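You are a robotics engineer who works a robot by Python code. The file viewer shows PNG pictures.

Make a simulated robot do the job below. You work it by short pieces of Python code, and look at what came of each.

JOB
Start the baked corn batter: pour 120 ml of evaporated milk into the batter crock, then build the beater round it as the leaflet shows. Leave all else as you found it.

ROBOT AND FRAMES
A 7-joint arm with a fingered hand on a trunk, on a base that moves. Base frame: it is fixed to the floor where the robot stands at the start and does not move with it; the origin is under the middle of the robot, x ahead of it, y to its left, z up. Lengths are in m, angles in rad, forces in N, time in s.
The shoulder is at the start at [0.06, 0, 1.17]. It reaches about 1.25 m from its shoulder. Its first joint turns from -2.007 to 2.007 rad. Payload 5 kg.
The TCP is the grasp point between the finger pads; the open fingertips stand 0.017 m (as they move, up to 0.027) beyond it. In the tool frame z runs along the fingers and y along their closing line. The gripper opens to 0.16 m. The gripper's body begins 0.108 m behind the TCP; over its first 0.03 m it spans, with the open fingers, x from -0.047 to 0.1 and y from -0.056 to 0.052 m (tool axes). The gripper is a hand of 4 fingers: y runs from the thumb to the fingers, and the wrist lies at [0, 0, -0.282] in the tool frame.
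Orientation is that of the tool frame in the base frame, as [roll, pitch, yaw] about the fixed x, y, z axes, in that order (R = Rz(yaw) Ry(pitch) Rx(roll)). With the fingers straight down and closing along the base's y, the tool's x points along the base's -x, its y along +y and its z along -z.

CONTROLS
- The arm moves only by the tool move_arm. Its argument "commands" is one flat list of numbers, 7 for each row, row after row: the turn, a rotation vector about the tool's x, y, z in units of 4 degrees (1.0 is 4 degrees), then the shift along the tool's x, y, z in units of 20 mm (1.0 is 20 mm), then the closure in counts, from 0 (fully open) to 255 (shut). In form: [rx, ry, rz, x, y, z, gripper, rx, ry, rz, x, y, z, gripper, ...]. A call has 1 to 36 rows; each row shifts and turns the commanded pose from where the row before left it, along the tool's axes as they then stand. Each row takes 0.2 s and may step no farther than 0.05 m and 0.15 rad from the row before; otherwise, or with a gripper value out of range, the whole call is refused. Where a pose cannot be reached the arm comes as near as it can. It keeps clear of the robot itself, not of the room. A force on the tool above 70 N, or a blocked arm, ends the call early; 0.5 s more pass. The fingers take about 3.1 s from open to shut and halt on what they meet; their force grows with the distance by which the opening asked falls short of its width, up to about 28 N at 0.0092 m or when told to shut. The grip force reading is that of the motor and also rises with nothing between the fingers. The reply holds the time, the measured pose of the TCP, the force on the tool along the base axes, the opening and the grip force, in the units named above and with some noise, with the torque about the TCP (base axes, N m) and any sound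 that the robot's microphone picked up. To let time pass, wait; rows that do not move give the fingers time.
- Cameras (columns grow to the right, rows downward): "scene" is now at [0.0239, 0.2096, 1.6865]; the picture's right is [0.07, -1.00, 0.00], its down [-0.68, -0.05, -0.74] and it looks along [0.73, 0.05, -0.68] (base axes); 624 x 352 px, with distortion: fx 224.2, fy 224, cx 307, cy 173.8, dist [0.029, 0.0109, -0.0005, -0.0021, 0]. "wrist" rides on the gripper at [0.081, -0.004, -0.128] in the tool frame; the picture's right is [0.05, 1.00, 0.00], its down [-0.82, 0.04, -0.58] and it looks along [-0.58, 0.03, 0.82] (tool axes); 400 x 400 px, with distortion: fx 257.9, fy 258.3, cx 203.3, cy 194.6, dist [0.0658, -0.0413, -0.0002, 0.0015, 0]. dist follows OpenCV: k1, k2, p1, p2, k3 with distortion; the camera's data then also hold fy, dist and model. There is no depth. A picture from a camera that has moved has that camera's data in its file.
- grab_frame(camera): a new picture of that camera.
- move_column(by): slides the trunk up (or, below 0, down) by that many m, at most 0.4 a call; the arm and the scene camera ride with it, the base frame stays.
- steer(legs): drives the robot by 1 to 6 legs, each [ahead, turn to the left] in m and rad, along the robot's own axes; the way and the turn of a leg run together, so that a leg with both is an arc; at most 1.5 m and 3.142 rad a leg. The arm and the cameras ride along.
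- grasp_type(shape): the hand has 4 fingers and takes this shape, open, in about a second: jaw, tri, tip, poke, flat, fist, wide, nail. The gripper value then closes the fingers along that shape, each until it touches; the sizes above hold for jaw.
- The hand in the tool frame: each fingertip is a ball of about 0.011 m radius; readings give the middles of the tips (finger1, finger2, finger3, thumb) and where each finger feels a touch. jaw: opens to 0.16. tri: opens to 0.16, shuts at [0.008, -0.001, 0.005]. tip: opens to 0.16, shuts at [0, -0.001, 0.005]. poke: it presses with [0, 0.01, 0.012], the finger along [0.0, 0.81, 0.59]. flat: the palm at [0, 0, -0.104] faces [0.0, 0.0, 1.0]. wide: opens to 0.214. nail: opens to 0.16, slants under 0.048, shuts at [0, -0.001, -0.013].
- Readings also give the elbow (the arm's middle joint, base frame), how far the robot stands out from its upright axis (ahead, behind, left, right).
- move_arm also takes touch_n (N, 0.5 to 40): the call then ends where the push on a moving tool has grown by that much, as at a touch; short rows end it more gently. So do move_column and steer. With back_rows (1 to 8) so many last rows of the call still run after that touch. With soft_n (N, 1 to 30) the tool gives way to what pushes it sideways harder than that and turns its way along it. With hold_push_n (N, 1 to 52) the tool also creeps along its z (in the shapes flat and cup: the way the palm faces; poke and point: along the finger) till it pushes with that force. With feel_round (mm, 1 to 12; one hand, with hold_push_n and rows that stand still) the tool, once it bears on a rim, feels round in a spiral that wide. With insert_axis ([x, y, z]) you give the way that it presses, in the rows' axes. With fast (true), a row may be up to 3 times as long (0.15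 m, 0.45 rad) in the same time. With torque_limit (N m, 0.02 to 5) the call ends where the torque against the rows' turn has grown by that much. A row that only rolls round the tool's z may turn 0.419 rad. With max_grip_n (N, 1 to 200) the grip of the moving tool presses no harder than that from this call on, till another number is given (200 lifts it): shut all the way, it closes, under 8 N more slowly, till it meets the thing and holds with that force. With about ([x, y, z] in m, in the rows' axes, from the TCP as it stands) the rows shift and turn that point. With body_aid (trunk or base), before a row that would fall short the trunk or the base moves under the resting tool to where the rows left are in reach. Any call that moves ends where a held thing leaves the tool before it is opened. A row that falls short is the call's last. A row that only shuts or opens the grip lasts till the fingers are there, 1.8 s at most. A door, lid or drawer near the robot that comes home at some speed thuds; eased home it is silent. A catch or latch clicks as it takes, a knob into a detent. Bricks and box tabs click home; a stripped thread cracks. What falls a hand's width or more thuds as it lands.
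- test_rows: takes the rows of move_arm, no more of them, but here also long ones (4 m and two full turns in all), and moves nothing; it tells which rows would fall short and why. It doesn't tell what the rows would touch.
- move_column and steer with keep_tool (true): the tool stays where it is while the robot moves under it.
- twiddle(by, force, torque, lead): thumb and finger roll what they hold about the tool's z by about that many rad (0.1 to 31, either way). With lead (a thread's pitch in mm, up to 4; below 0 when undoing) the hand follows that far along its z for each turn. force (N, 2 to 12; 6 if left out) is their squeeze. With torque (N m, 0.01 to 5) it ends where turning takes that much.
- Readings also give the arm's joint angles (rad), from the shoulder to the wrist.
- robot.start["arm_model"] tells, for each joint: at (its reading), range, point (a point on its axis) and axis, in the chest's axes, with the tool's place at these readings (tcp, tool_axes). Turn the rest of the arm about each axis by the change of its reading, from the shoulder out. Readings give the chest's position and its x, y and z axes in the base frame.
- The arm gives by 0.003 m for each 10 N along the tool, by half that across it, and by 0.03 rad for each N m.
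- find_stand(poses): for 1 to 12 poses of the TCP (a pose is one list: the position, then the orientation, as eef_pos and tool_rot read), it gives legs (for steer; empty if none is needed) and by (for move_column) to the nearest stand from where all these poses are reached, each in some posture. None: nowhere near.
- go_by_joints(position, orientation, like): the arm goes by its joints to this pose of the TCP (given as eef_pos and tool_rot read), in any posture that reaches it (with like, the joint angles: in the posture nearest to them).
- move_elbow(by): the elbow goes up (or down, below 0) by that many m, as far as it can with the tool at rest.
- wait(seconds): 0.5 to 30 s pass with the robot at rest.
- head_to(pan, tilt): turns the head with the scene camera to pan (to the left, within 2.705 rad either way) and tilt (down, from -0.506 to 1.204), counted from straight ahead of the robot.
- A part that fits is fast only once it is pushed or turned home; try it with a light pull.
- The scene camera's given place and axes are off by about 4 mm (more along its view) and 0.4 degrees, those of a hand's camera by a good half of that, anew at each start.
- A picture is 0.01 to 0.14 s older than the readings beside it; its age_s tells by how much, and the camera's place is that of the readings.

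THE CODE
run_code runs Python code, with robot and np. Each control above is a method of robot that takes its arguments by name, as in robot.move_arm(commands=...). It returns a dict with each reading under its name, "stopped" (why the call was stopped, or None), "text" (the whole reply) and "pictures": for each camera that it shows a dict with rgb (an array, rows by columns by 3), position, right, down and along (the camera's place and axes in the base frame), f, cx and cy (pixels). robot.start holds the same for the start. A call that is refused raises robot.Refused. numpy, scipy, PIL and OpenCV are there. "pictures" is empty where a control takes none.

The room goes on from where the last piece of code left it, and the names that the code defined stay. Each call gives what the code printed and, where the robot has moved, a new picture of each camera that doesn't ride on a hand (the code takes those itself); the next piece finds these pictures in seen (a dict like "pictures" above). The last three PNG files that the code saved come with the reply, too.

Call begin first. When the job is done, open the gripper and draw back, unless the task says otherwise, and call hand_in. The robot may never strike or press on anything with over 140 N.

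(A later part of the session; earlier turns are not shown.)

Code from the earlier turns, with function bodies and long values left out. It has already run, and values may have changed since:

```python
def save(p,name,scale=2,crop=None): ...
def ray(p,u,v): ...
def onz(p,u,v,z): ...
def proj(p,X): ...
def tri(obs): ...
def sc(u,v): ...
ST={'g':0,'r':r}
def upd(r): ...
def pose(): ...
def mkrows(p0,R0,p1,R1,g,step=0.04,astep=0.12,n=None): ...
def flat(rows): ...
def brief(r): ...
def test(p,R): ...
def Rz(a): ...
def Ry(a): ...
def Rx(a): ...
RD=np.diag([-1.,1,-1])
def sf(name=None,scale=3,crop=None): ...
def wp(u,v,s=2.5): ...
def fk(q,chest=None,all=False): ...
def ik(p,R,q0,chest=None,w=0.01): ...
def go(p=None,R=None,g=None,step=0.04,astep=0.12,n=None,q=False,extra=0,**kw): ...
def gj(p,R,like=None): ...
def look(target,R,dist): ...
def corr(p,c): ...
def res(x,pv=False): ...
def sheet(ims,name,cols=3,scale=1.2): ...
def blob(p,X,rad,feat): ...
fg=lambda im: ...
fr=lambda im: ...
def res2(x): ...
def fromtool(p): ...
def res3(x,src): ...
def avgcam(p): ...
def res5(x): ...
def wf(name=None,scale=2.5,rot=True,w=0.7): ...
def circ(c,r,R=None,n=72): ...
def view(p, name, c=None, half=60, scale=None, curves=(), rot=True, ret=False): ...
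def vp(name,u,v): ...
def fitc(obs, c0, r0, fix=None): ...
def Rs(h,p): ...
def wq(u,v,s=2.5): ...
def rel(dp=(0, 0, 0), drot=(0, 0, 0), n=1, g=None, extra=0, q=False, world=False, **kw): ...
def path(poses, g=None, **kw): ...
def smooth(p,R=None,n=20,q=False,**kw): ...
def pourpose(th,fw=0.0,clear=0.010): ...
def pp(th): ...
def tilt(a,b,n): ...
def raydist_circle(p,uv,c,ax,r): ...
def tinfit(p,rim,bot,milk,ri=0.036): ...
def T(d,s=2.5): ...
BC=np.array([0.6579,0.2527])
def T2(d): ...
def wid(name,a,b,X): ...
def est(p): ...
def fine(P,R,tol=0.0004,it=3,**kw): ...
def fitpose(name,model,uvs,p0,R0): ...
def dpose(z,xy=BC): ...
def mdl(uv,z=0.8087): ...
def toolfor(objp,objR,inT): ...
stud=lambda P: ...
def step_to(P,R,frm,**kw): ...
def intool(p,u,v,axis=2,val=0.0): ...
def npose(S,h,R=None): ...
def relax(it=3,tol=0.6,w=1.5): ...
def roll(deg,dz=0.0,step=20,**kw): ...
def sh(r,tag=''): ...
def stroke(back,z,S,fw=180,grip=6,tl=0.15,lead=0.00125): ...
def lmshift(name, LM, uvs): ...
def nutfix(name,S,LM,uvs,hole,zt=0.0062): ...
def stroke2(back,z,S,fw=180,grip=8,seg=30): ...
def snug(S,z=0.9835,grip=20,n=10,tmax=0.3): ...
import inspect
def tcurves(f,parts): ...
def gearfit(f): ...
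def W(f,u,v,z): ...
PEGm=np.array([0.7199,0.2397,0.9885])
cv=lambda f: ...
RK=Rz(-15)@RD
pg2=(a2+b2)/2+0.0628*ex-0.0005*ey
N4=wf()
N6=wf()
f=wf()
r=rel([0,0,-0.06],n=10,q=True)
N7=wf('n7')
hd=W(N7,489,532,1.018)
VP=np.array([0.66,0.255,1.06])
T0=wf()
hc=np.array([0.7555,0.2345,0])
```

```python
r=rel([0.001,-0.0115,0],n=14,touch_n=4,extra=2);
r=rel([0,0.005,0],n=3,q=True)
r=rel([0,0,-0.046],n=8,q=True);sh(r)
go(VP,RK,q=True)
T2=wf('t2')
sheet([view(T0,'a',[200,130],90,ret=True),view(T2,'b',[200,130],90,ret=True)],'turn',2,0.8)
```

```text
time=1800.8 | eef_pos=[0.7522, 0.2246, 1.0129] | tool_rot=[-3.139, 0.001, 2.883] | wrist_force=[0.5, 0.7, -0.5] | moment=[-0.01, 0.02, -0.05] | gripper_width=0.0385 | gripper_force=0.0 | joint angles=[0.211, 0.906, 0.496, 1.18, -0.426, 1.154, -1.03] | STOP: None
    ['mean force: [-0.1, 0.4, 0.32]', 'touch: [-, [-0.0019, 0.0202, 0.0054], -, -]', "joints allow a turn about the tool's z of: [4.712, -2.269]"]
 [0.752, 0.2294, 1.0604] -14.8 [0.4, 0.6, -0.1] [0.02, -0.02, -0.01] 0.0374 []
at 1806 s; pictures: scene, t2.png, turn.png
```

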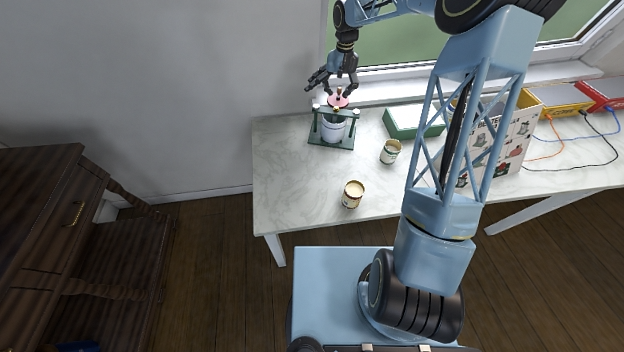

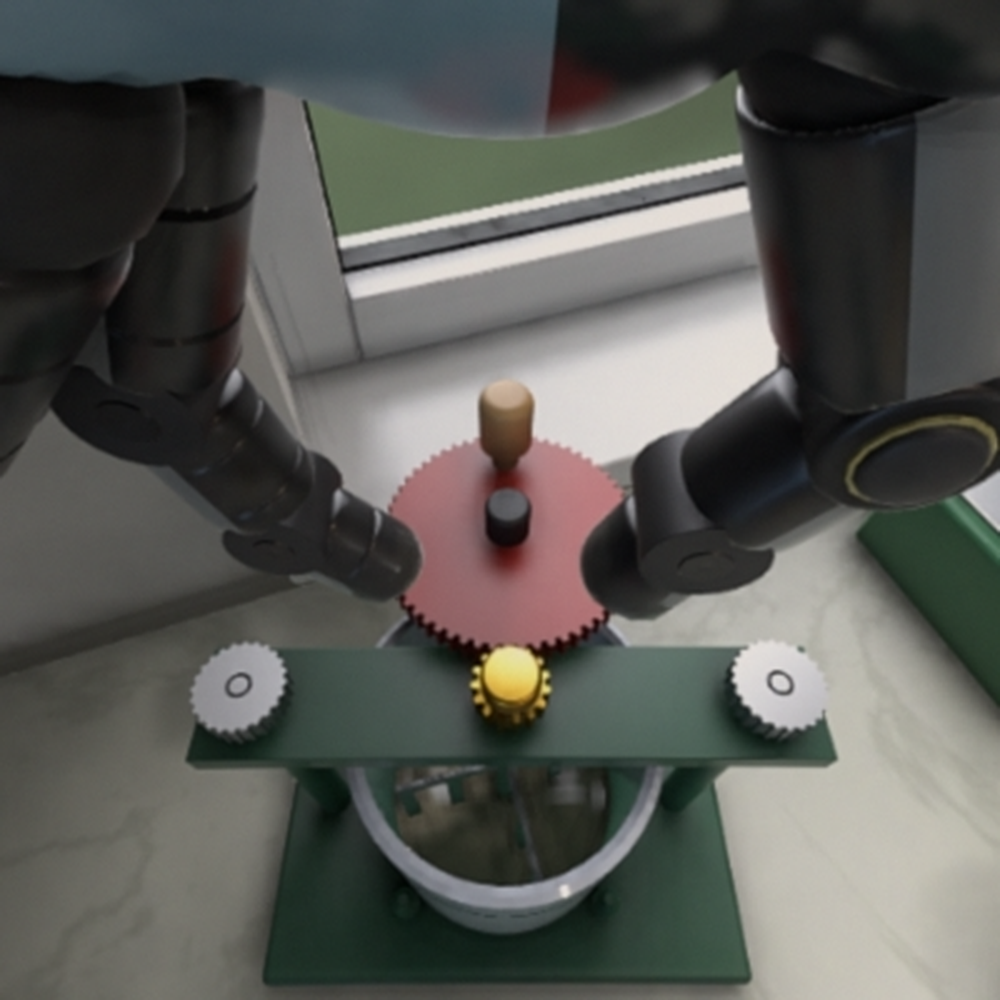

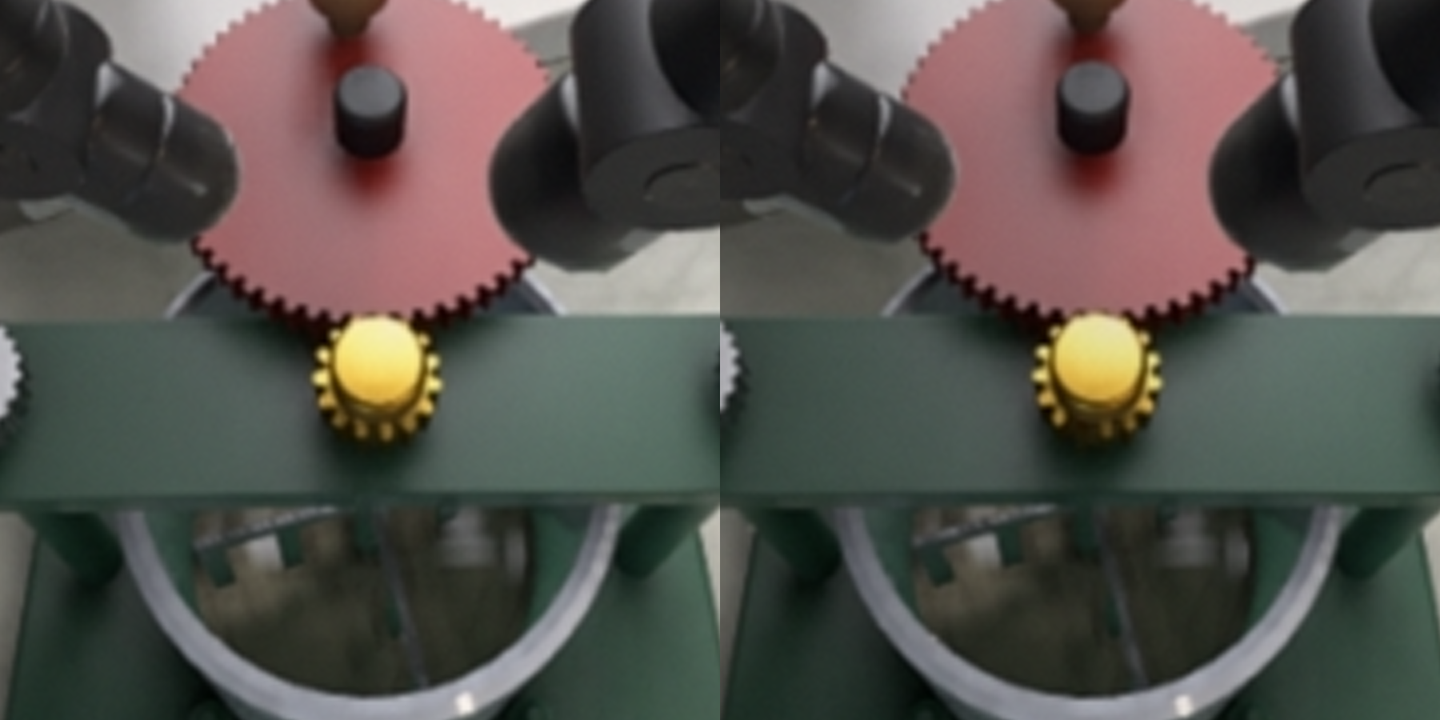

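```python
import os,glob
fs=sorted(glob.glob('*.png'),key=os.path.getmtime);print(os.getcwd(),[f for f in fs])
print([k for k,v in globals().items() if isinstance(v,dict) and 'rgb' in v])
```

```text
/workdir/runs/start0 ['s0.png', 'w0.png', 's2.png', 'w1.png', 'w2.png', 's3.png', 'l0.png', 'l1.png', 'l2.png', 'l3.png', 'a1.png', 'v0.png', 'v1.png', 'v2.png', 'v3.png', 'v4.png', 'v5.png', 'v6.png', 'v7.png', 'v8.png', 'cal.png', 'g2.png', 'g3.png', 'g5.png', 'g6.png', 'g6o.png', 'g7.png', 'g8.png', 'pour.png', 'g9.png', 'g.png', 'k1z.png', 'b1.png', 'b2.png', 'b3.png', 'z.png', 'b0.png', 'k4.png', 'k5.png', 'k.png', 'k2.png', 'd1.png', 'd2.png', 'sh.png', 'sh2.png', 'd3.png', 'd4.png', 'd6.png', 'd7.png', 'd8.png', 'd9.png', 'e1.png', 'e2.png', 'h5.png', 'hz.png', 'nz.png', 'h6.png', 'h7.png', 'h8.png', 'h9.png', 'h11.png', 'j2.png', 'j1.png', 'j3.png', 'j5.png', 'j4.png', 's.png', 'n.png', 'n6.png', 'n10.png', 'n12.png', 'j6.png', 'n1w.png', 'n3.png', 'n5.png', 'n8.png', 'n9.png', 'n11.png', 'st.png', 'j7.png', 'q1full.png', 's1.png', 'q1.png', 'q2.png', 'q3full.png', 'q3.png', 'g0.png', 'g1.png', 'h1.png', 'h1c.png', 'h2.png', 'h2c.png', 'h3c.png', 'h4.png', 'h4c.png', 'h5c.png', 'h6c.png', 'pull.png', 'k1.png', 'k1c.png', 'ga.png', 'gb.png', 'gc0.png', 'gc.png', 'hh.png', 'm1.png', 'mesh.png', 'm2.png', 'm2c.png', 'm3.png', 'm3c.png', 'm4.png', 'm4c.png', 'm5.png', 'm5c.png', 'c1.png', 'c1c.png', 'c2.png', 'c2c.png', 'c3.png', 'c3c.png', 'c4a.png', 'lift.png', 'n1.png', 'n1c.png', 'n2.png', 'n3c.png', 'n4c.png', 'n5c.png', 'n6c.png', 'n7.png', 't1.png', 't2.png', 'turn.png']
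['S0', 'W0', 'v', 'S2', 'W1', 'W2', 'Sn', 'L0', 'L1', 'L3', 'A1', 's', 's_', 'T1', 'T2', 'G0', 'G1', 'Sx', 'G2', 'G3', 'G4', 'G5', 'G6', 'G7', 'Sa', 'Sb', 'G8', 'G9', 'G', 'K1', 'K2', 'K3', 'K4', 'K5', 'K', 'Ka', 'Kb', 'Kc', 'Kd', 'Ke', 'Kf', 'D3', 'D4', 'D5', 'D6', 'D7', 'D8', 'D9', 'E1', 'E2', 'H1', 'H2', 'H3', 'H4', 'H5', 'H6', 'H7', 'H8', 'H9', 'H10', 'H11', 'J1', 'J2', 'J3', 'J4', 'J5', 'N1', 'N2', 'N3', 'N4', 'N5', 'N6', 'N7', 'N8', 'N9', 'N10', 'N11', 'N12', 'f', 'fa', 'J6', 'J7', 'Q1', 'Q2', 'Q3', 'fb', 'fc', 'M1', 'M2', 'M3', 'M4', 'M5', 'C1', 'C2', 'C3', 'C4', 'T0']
at 1806 s; pictures: none, as the robot has not moved
```

View /workdir/runs/start0/l1.png

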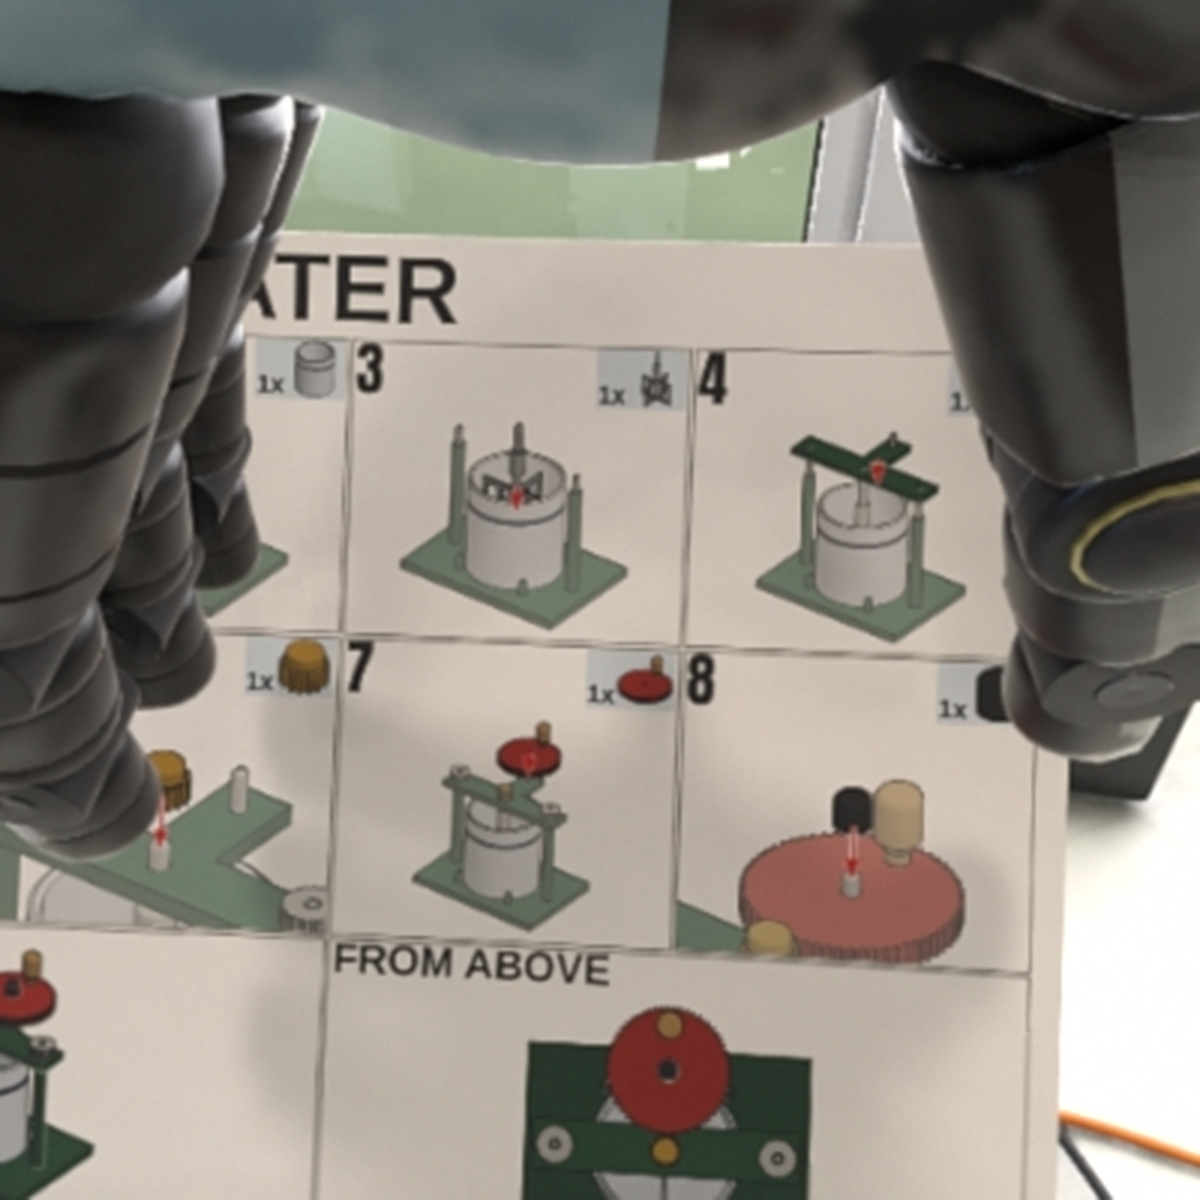

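View /workdir/runs/start0/l2.png

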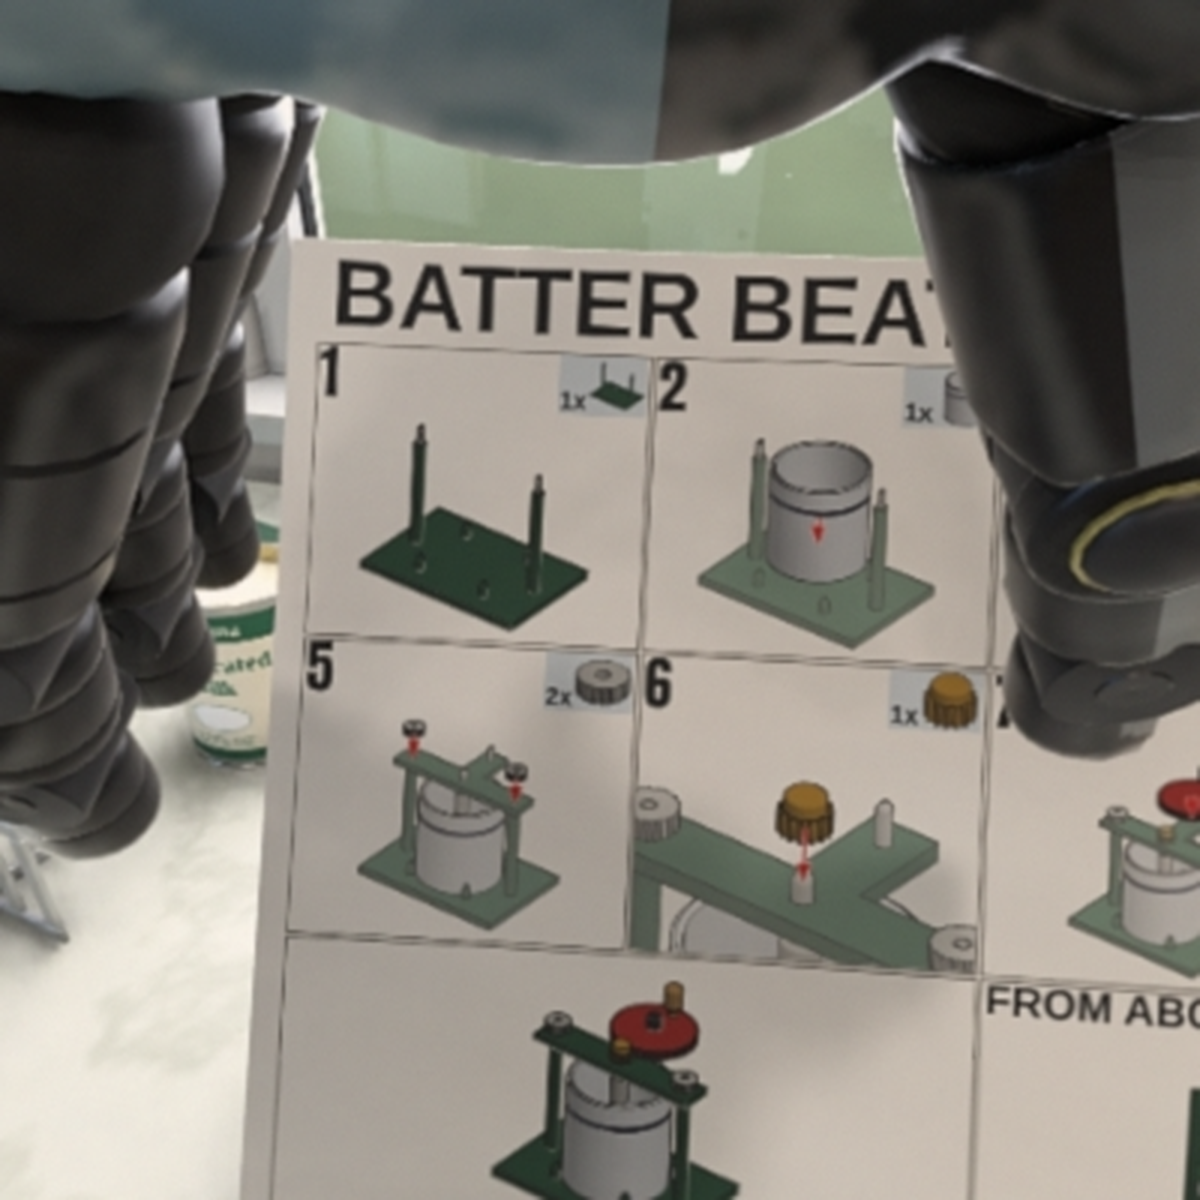

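View /workdir/runs/start0/l3.png

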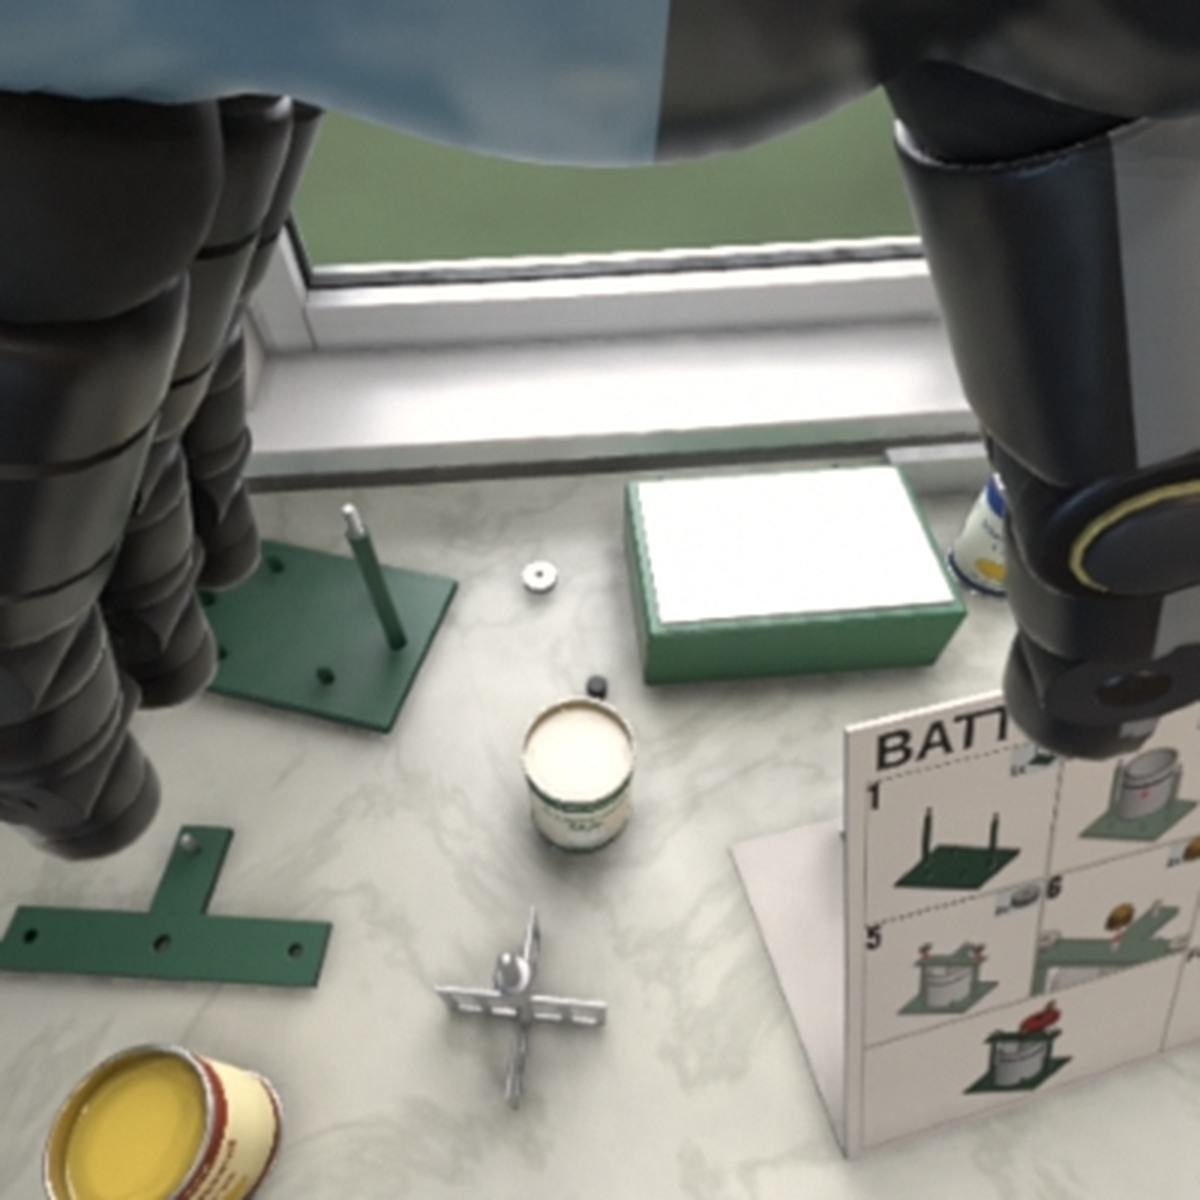

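View /workdir/runs/start0/l0.png

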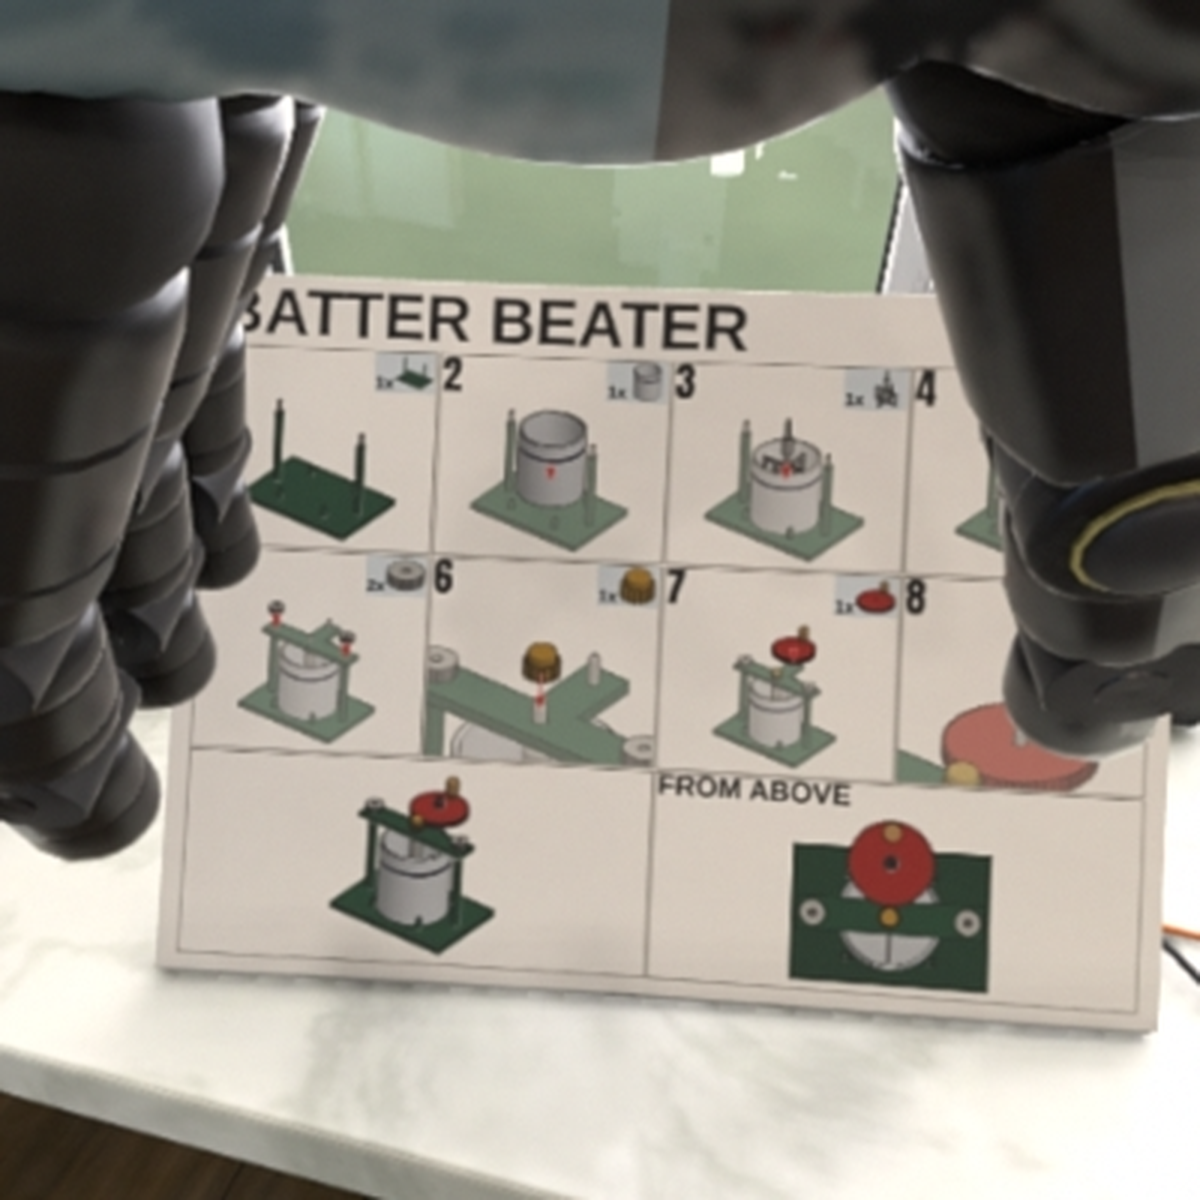

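```python
hd=W(T2,506,398,1.018);print(hd)
PG=np.array([0.7198,0.2397,0])
ang=np.degrees(np.arctan2(hd[1]-PG[1],hd[0]-PG[0]));print(ang,np.linalg.norm((hd-PG)[:2]))
def cpose(a,z=1.014,r=0.0335):
    R=Rz(a)@RD
    return PG+Rz(a)@np.array([r,0.001,0])+[0,0,z],R
go(*cpose(-13,1.06),q=True)
go(*cpose(-13),q=True,n=10,touch_n=2)
f=wf('t1');print(ST['r']['mean force'])
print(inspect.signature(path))
```

```text
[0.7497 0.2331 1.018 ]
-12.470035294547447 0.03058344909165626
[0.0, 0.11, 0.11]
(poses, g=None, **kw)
at 1810 s; pictures: scene, t1.png
```

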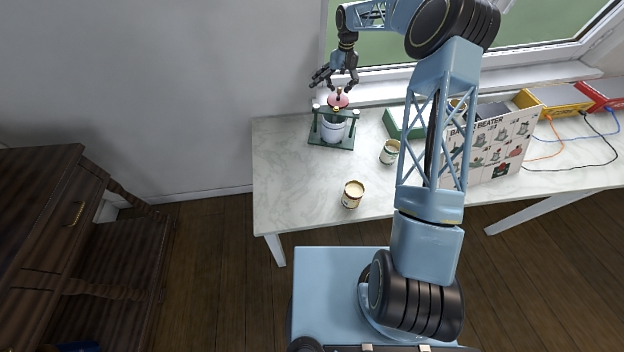

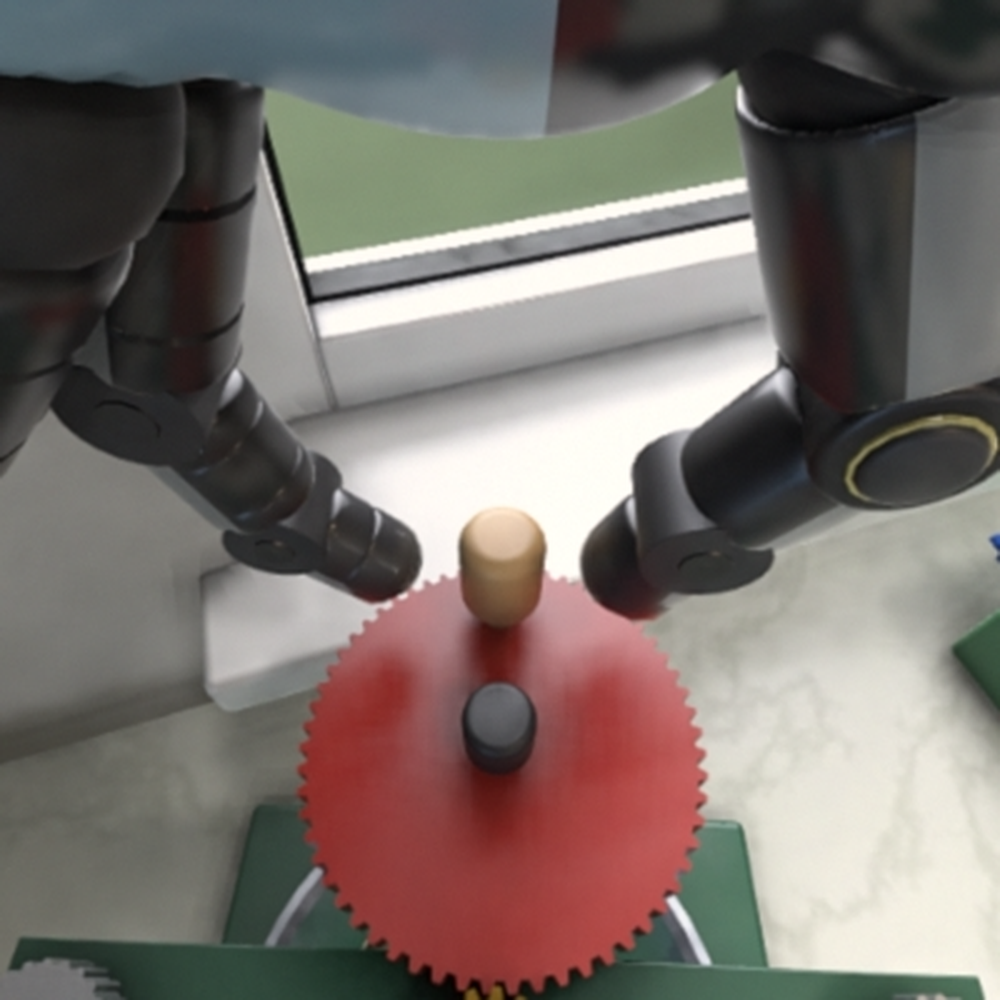

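```python
r=path([cpose(a) for a in np.linspace(-13,37,26)[1:]],touch_n=4);brief(r)
r=path([cpose(a) for a in [34,31,28]]);
r=rel([0,0,-0.046],n=8,q=True);sh(r)
go(VP,RK,q=True)
T3=wf('t2')
sheet([view(T2,'a',[200,140],100,ret=True),view(T3,'b',[200,140],100,ret=True)],'turn',2,0.8)
```

```text
time=1815.2 | eef_pos=[0.7462, 0.2622, 1.0148] | tool_rot=[-3.141, -0.003, -2.498] | wrist_force=[0.6, -0.5, 0.6] | moment=[0.01, 0.01, -0.03] | gripper_width=0.0375 | gripper_force=0.1 | joint angles=[0.251, 0.946, 0.67, 1.189, -0.572, 1.194, -1.808] | STOP: None
    ['touch: [-, -, -, [0.0, -0.0187, 0.004]]', "joints allow a turn about the tool's z of: [5.585, -1.396]"]
 [0.7485, 0.2566, 1.0585] 27.9 [0.9, -0.1, 0.6] [0.03, -0.01, 0.01] 0.0381 []
at 1821 s; pictures: scene, t2.png, turn.png
```

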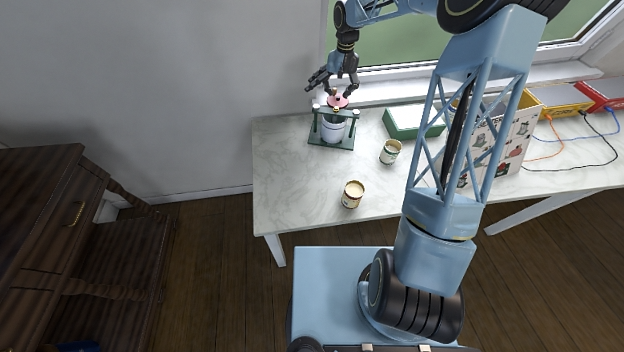

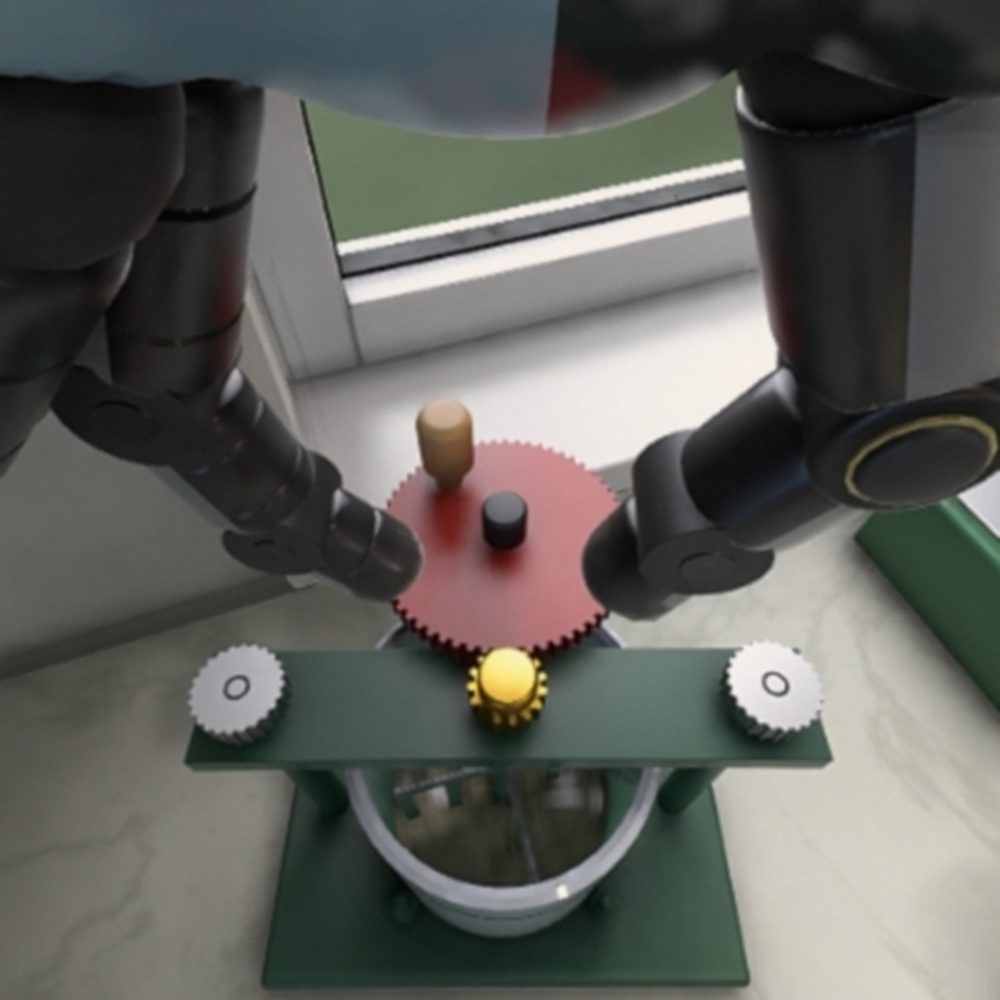

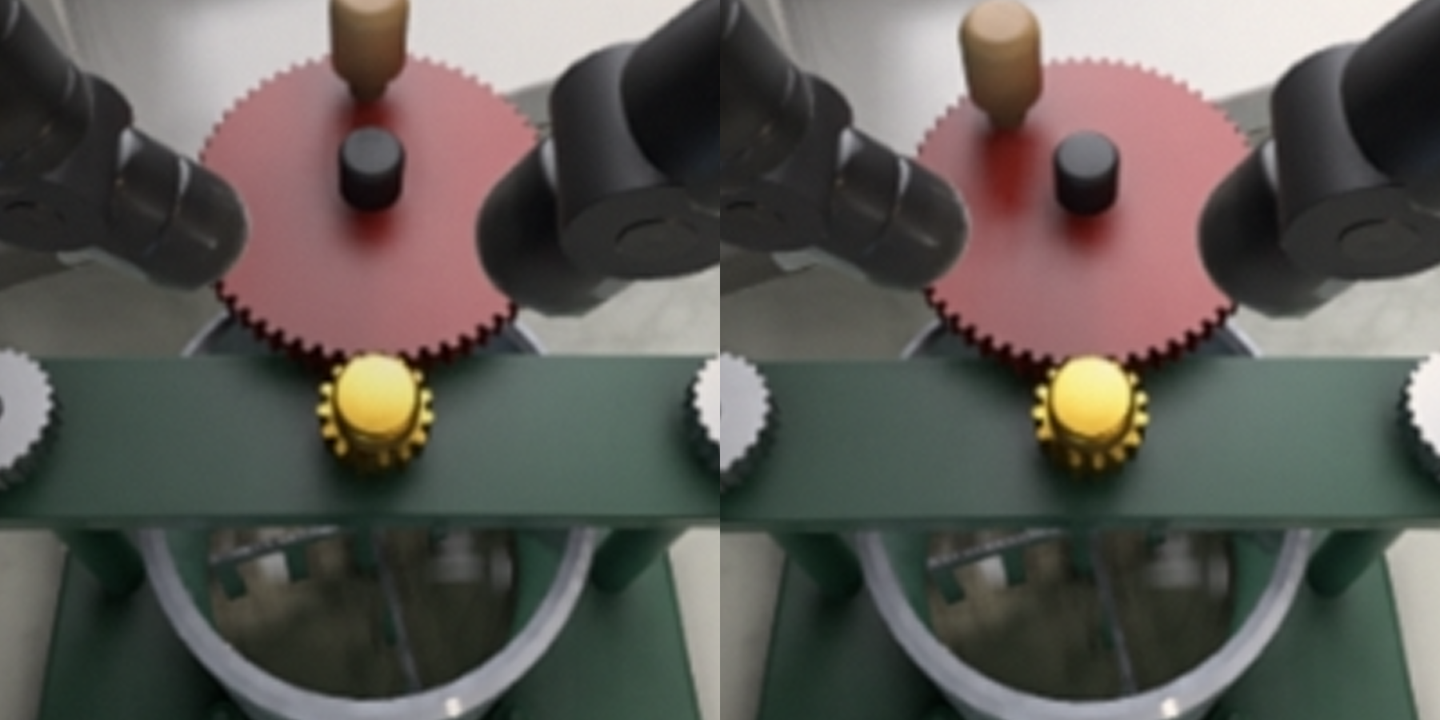

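```python
hd=W(T3,445,417,1.018);ang=np.degrees(np.arctan2(hd[1]-PG[1],hd[0]-PG[0]));print(hd,ang)
go(*cpose(26,1.06),q=True)
go(*cpose(26),q=True,n=10,touch_n=2)
r=path([cpose(a) for a in np.linspace(26,-26,27)[1:]],touch_n=4);sh(r)
r=path([cpose(a) for a in [-22,-18,-15]]);
r=rel([0,0,-0.05],n=8,q=True);sh(r)
go(VP,RK,q=True)
T4=wf('t2')
go([0.56,0.273,1.07],RK,q=True)
r=upd(robot.grasp_type(shape='jaw'));ST['g']=0
Rf=Rz(-12)@RD@Ry(-52)
test([0.565,0.2725,0.975],Rf)
```

```text
[0.7483 0.256  1.018 ] 29.78466807267136
 [0.7494, 0.2252, 1.0132] -26.5 [0.9, 0.2, -0.5] [0.02, 0.01, 0.0] 0.0379 []
 [0.752, 0.2319, 1.0644] -14.9 [0.1, -0.4, -0.8] [0.03, 0.0, 0.0] 0.0382 []
every row is in reach
fingertips at the last pose, as now bent (base frame): [[0.572, 0.365, 0.947], [0.59, 0.355, 0.969], [0.608, 0.357, 0.994], [0.552, 0.183, 0.971]]
at 1838 s; pictures: scene, t2.png
```

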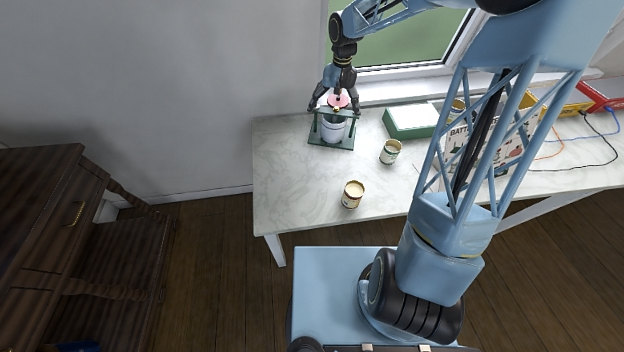

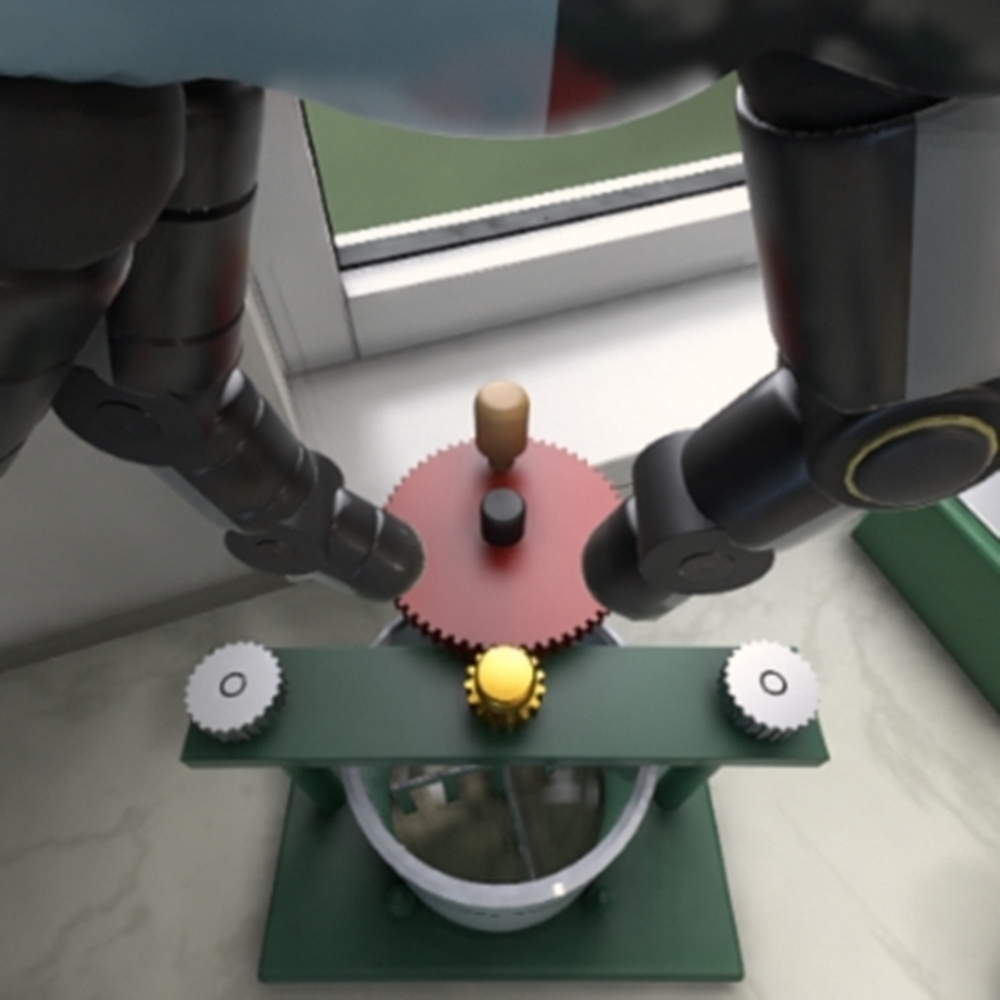

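```python
go([0.55,0.276,1.05],Rf,q=True)
go([0.565,0.2725,0.972],Rf,q=True,n=10,touch_n=4)
V1=wf('v1');print(V1['position'])
view(V1,'v1c',[BC[0],BC[1],0.975],100)
view(V1,'v1d',[BC[0],BC[1],0.975],55)
```

```text
[0.4175 0.3028 0.9853]
at 1844 s; pictures: scene, v1.png, v1c.png, v1d.png
```

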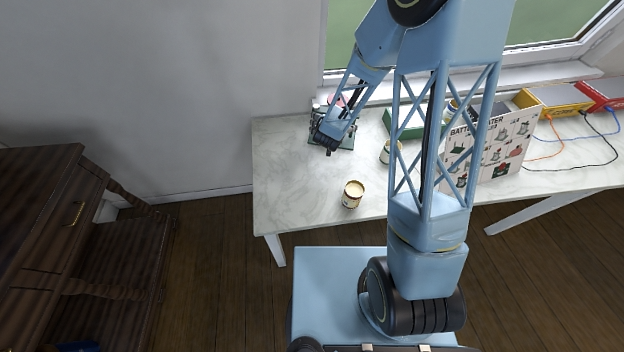

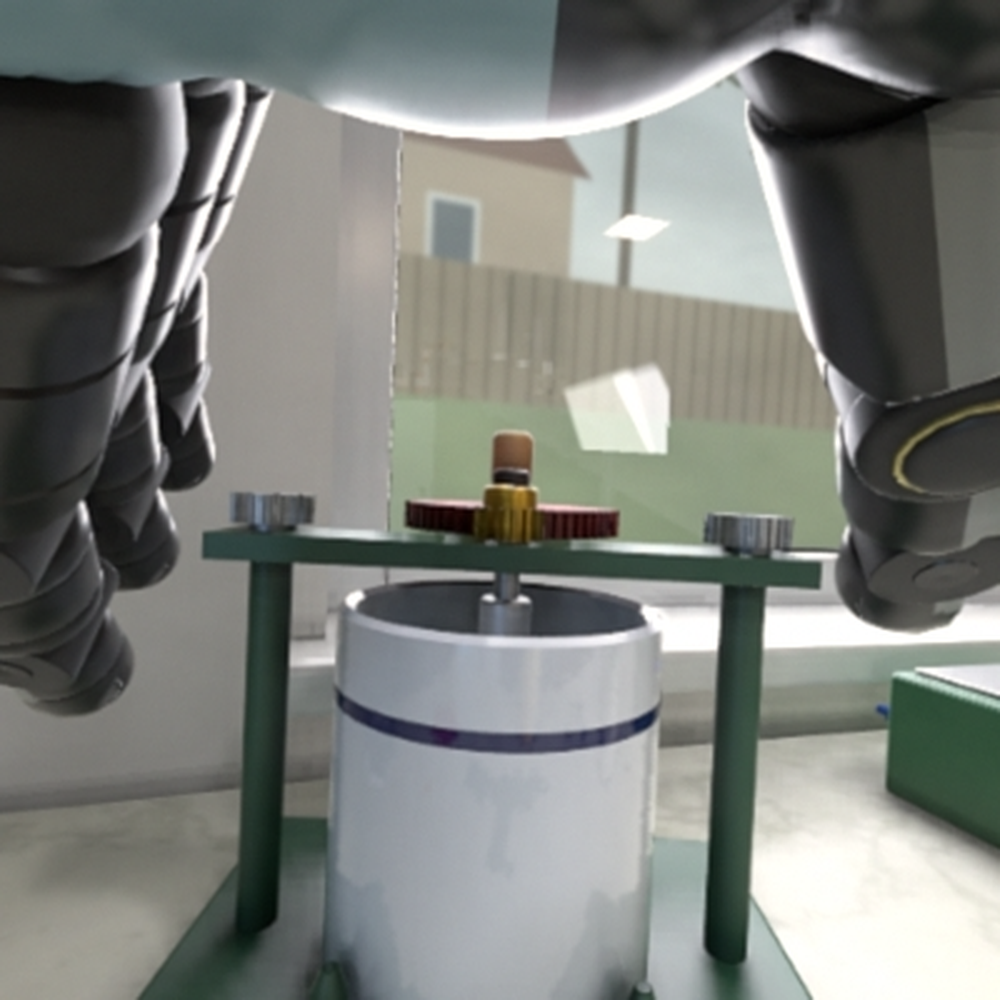

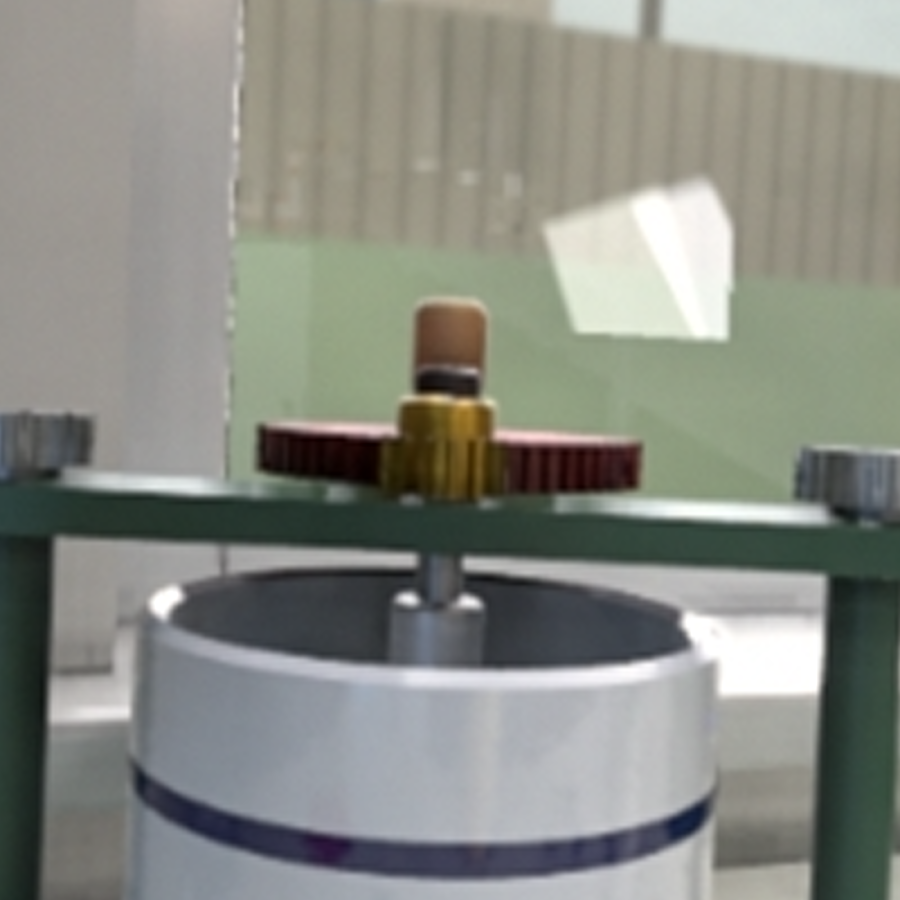

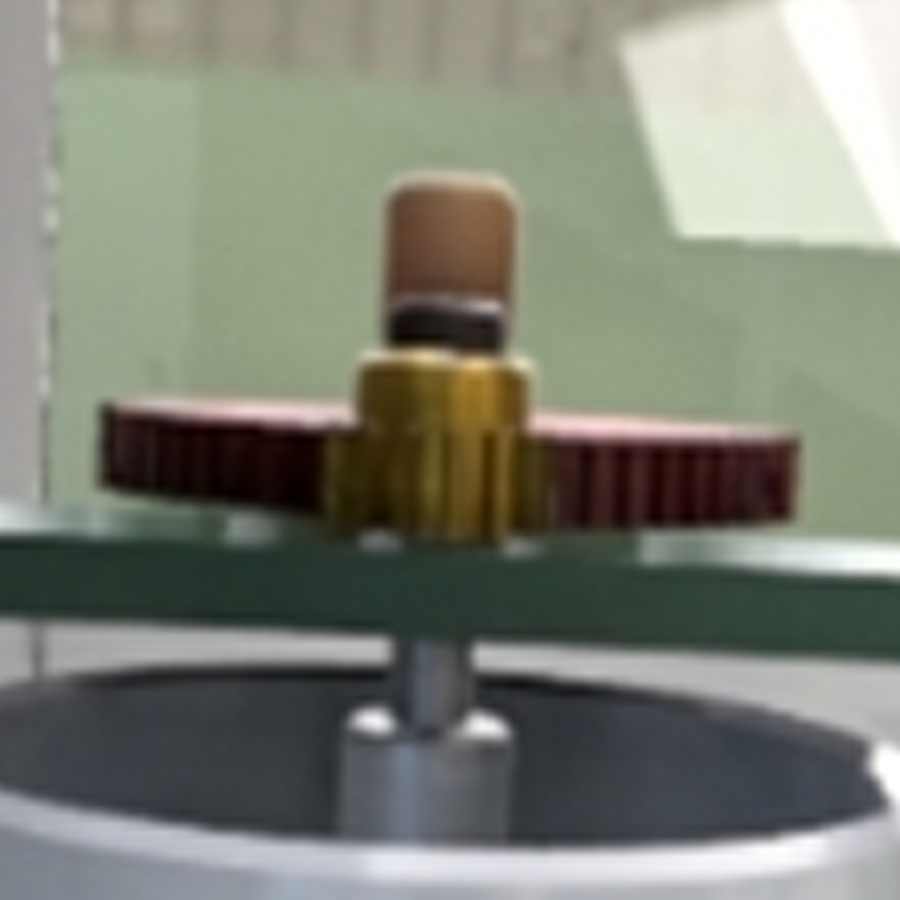

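```python
go([0.565,0.2725,0.956],Rf,q=True,n=5,touch_n=4)
fs=[wf(w=0.5) for i in range(5)]
V2=dict(fs[0]);V2['rgb']=np.mean([f['rgb'].astype(float) for f in fs],0).astype(np.uint8);print(V2['position'])
sheet([view(V2,'a',[0.6768,0.3412,0.968],28,ret=True),view(V2,'b',[0.6398,0.1652,0.968],28,ret=True)],'nuts',2,0.8)
view(V2,'v1d',[BC[0],BC[1],0.972],55)
```

```text
[0.4161 0.302  0.9714]
at 1848 s; pictures: scene, nuts.png, v1d.png
```

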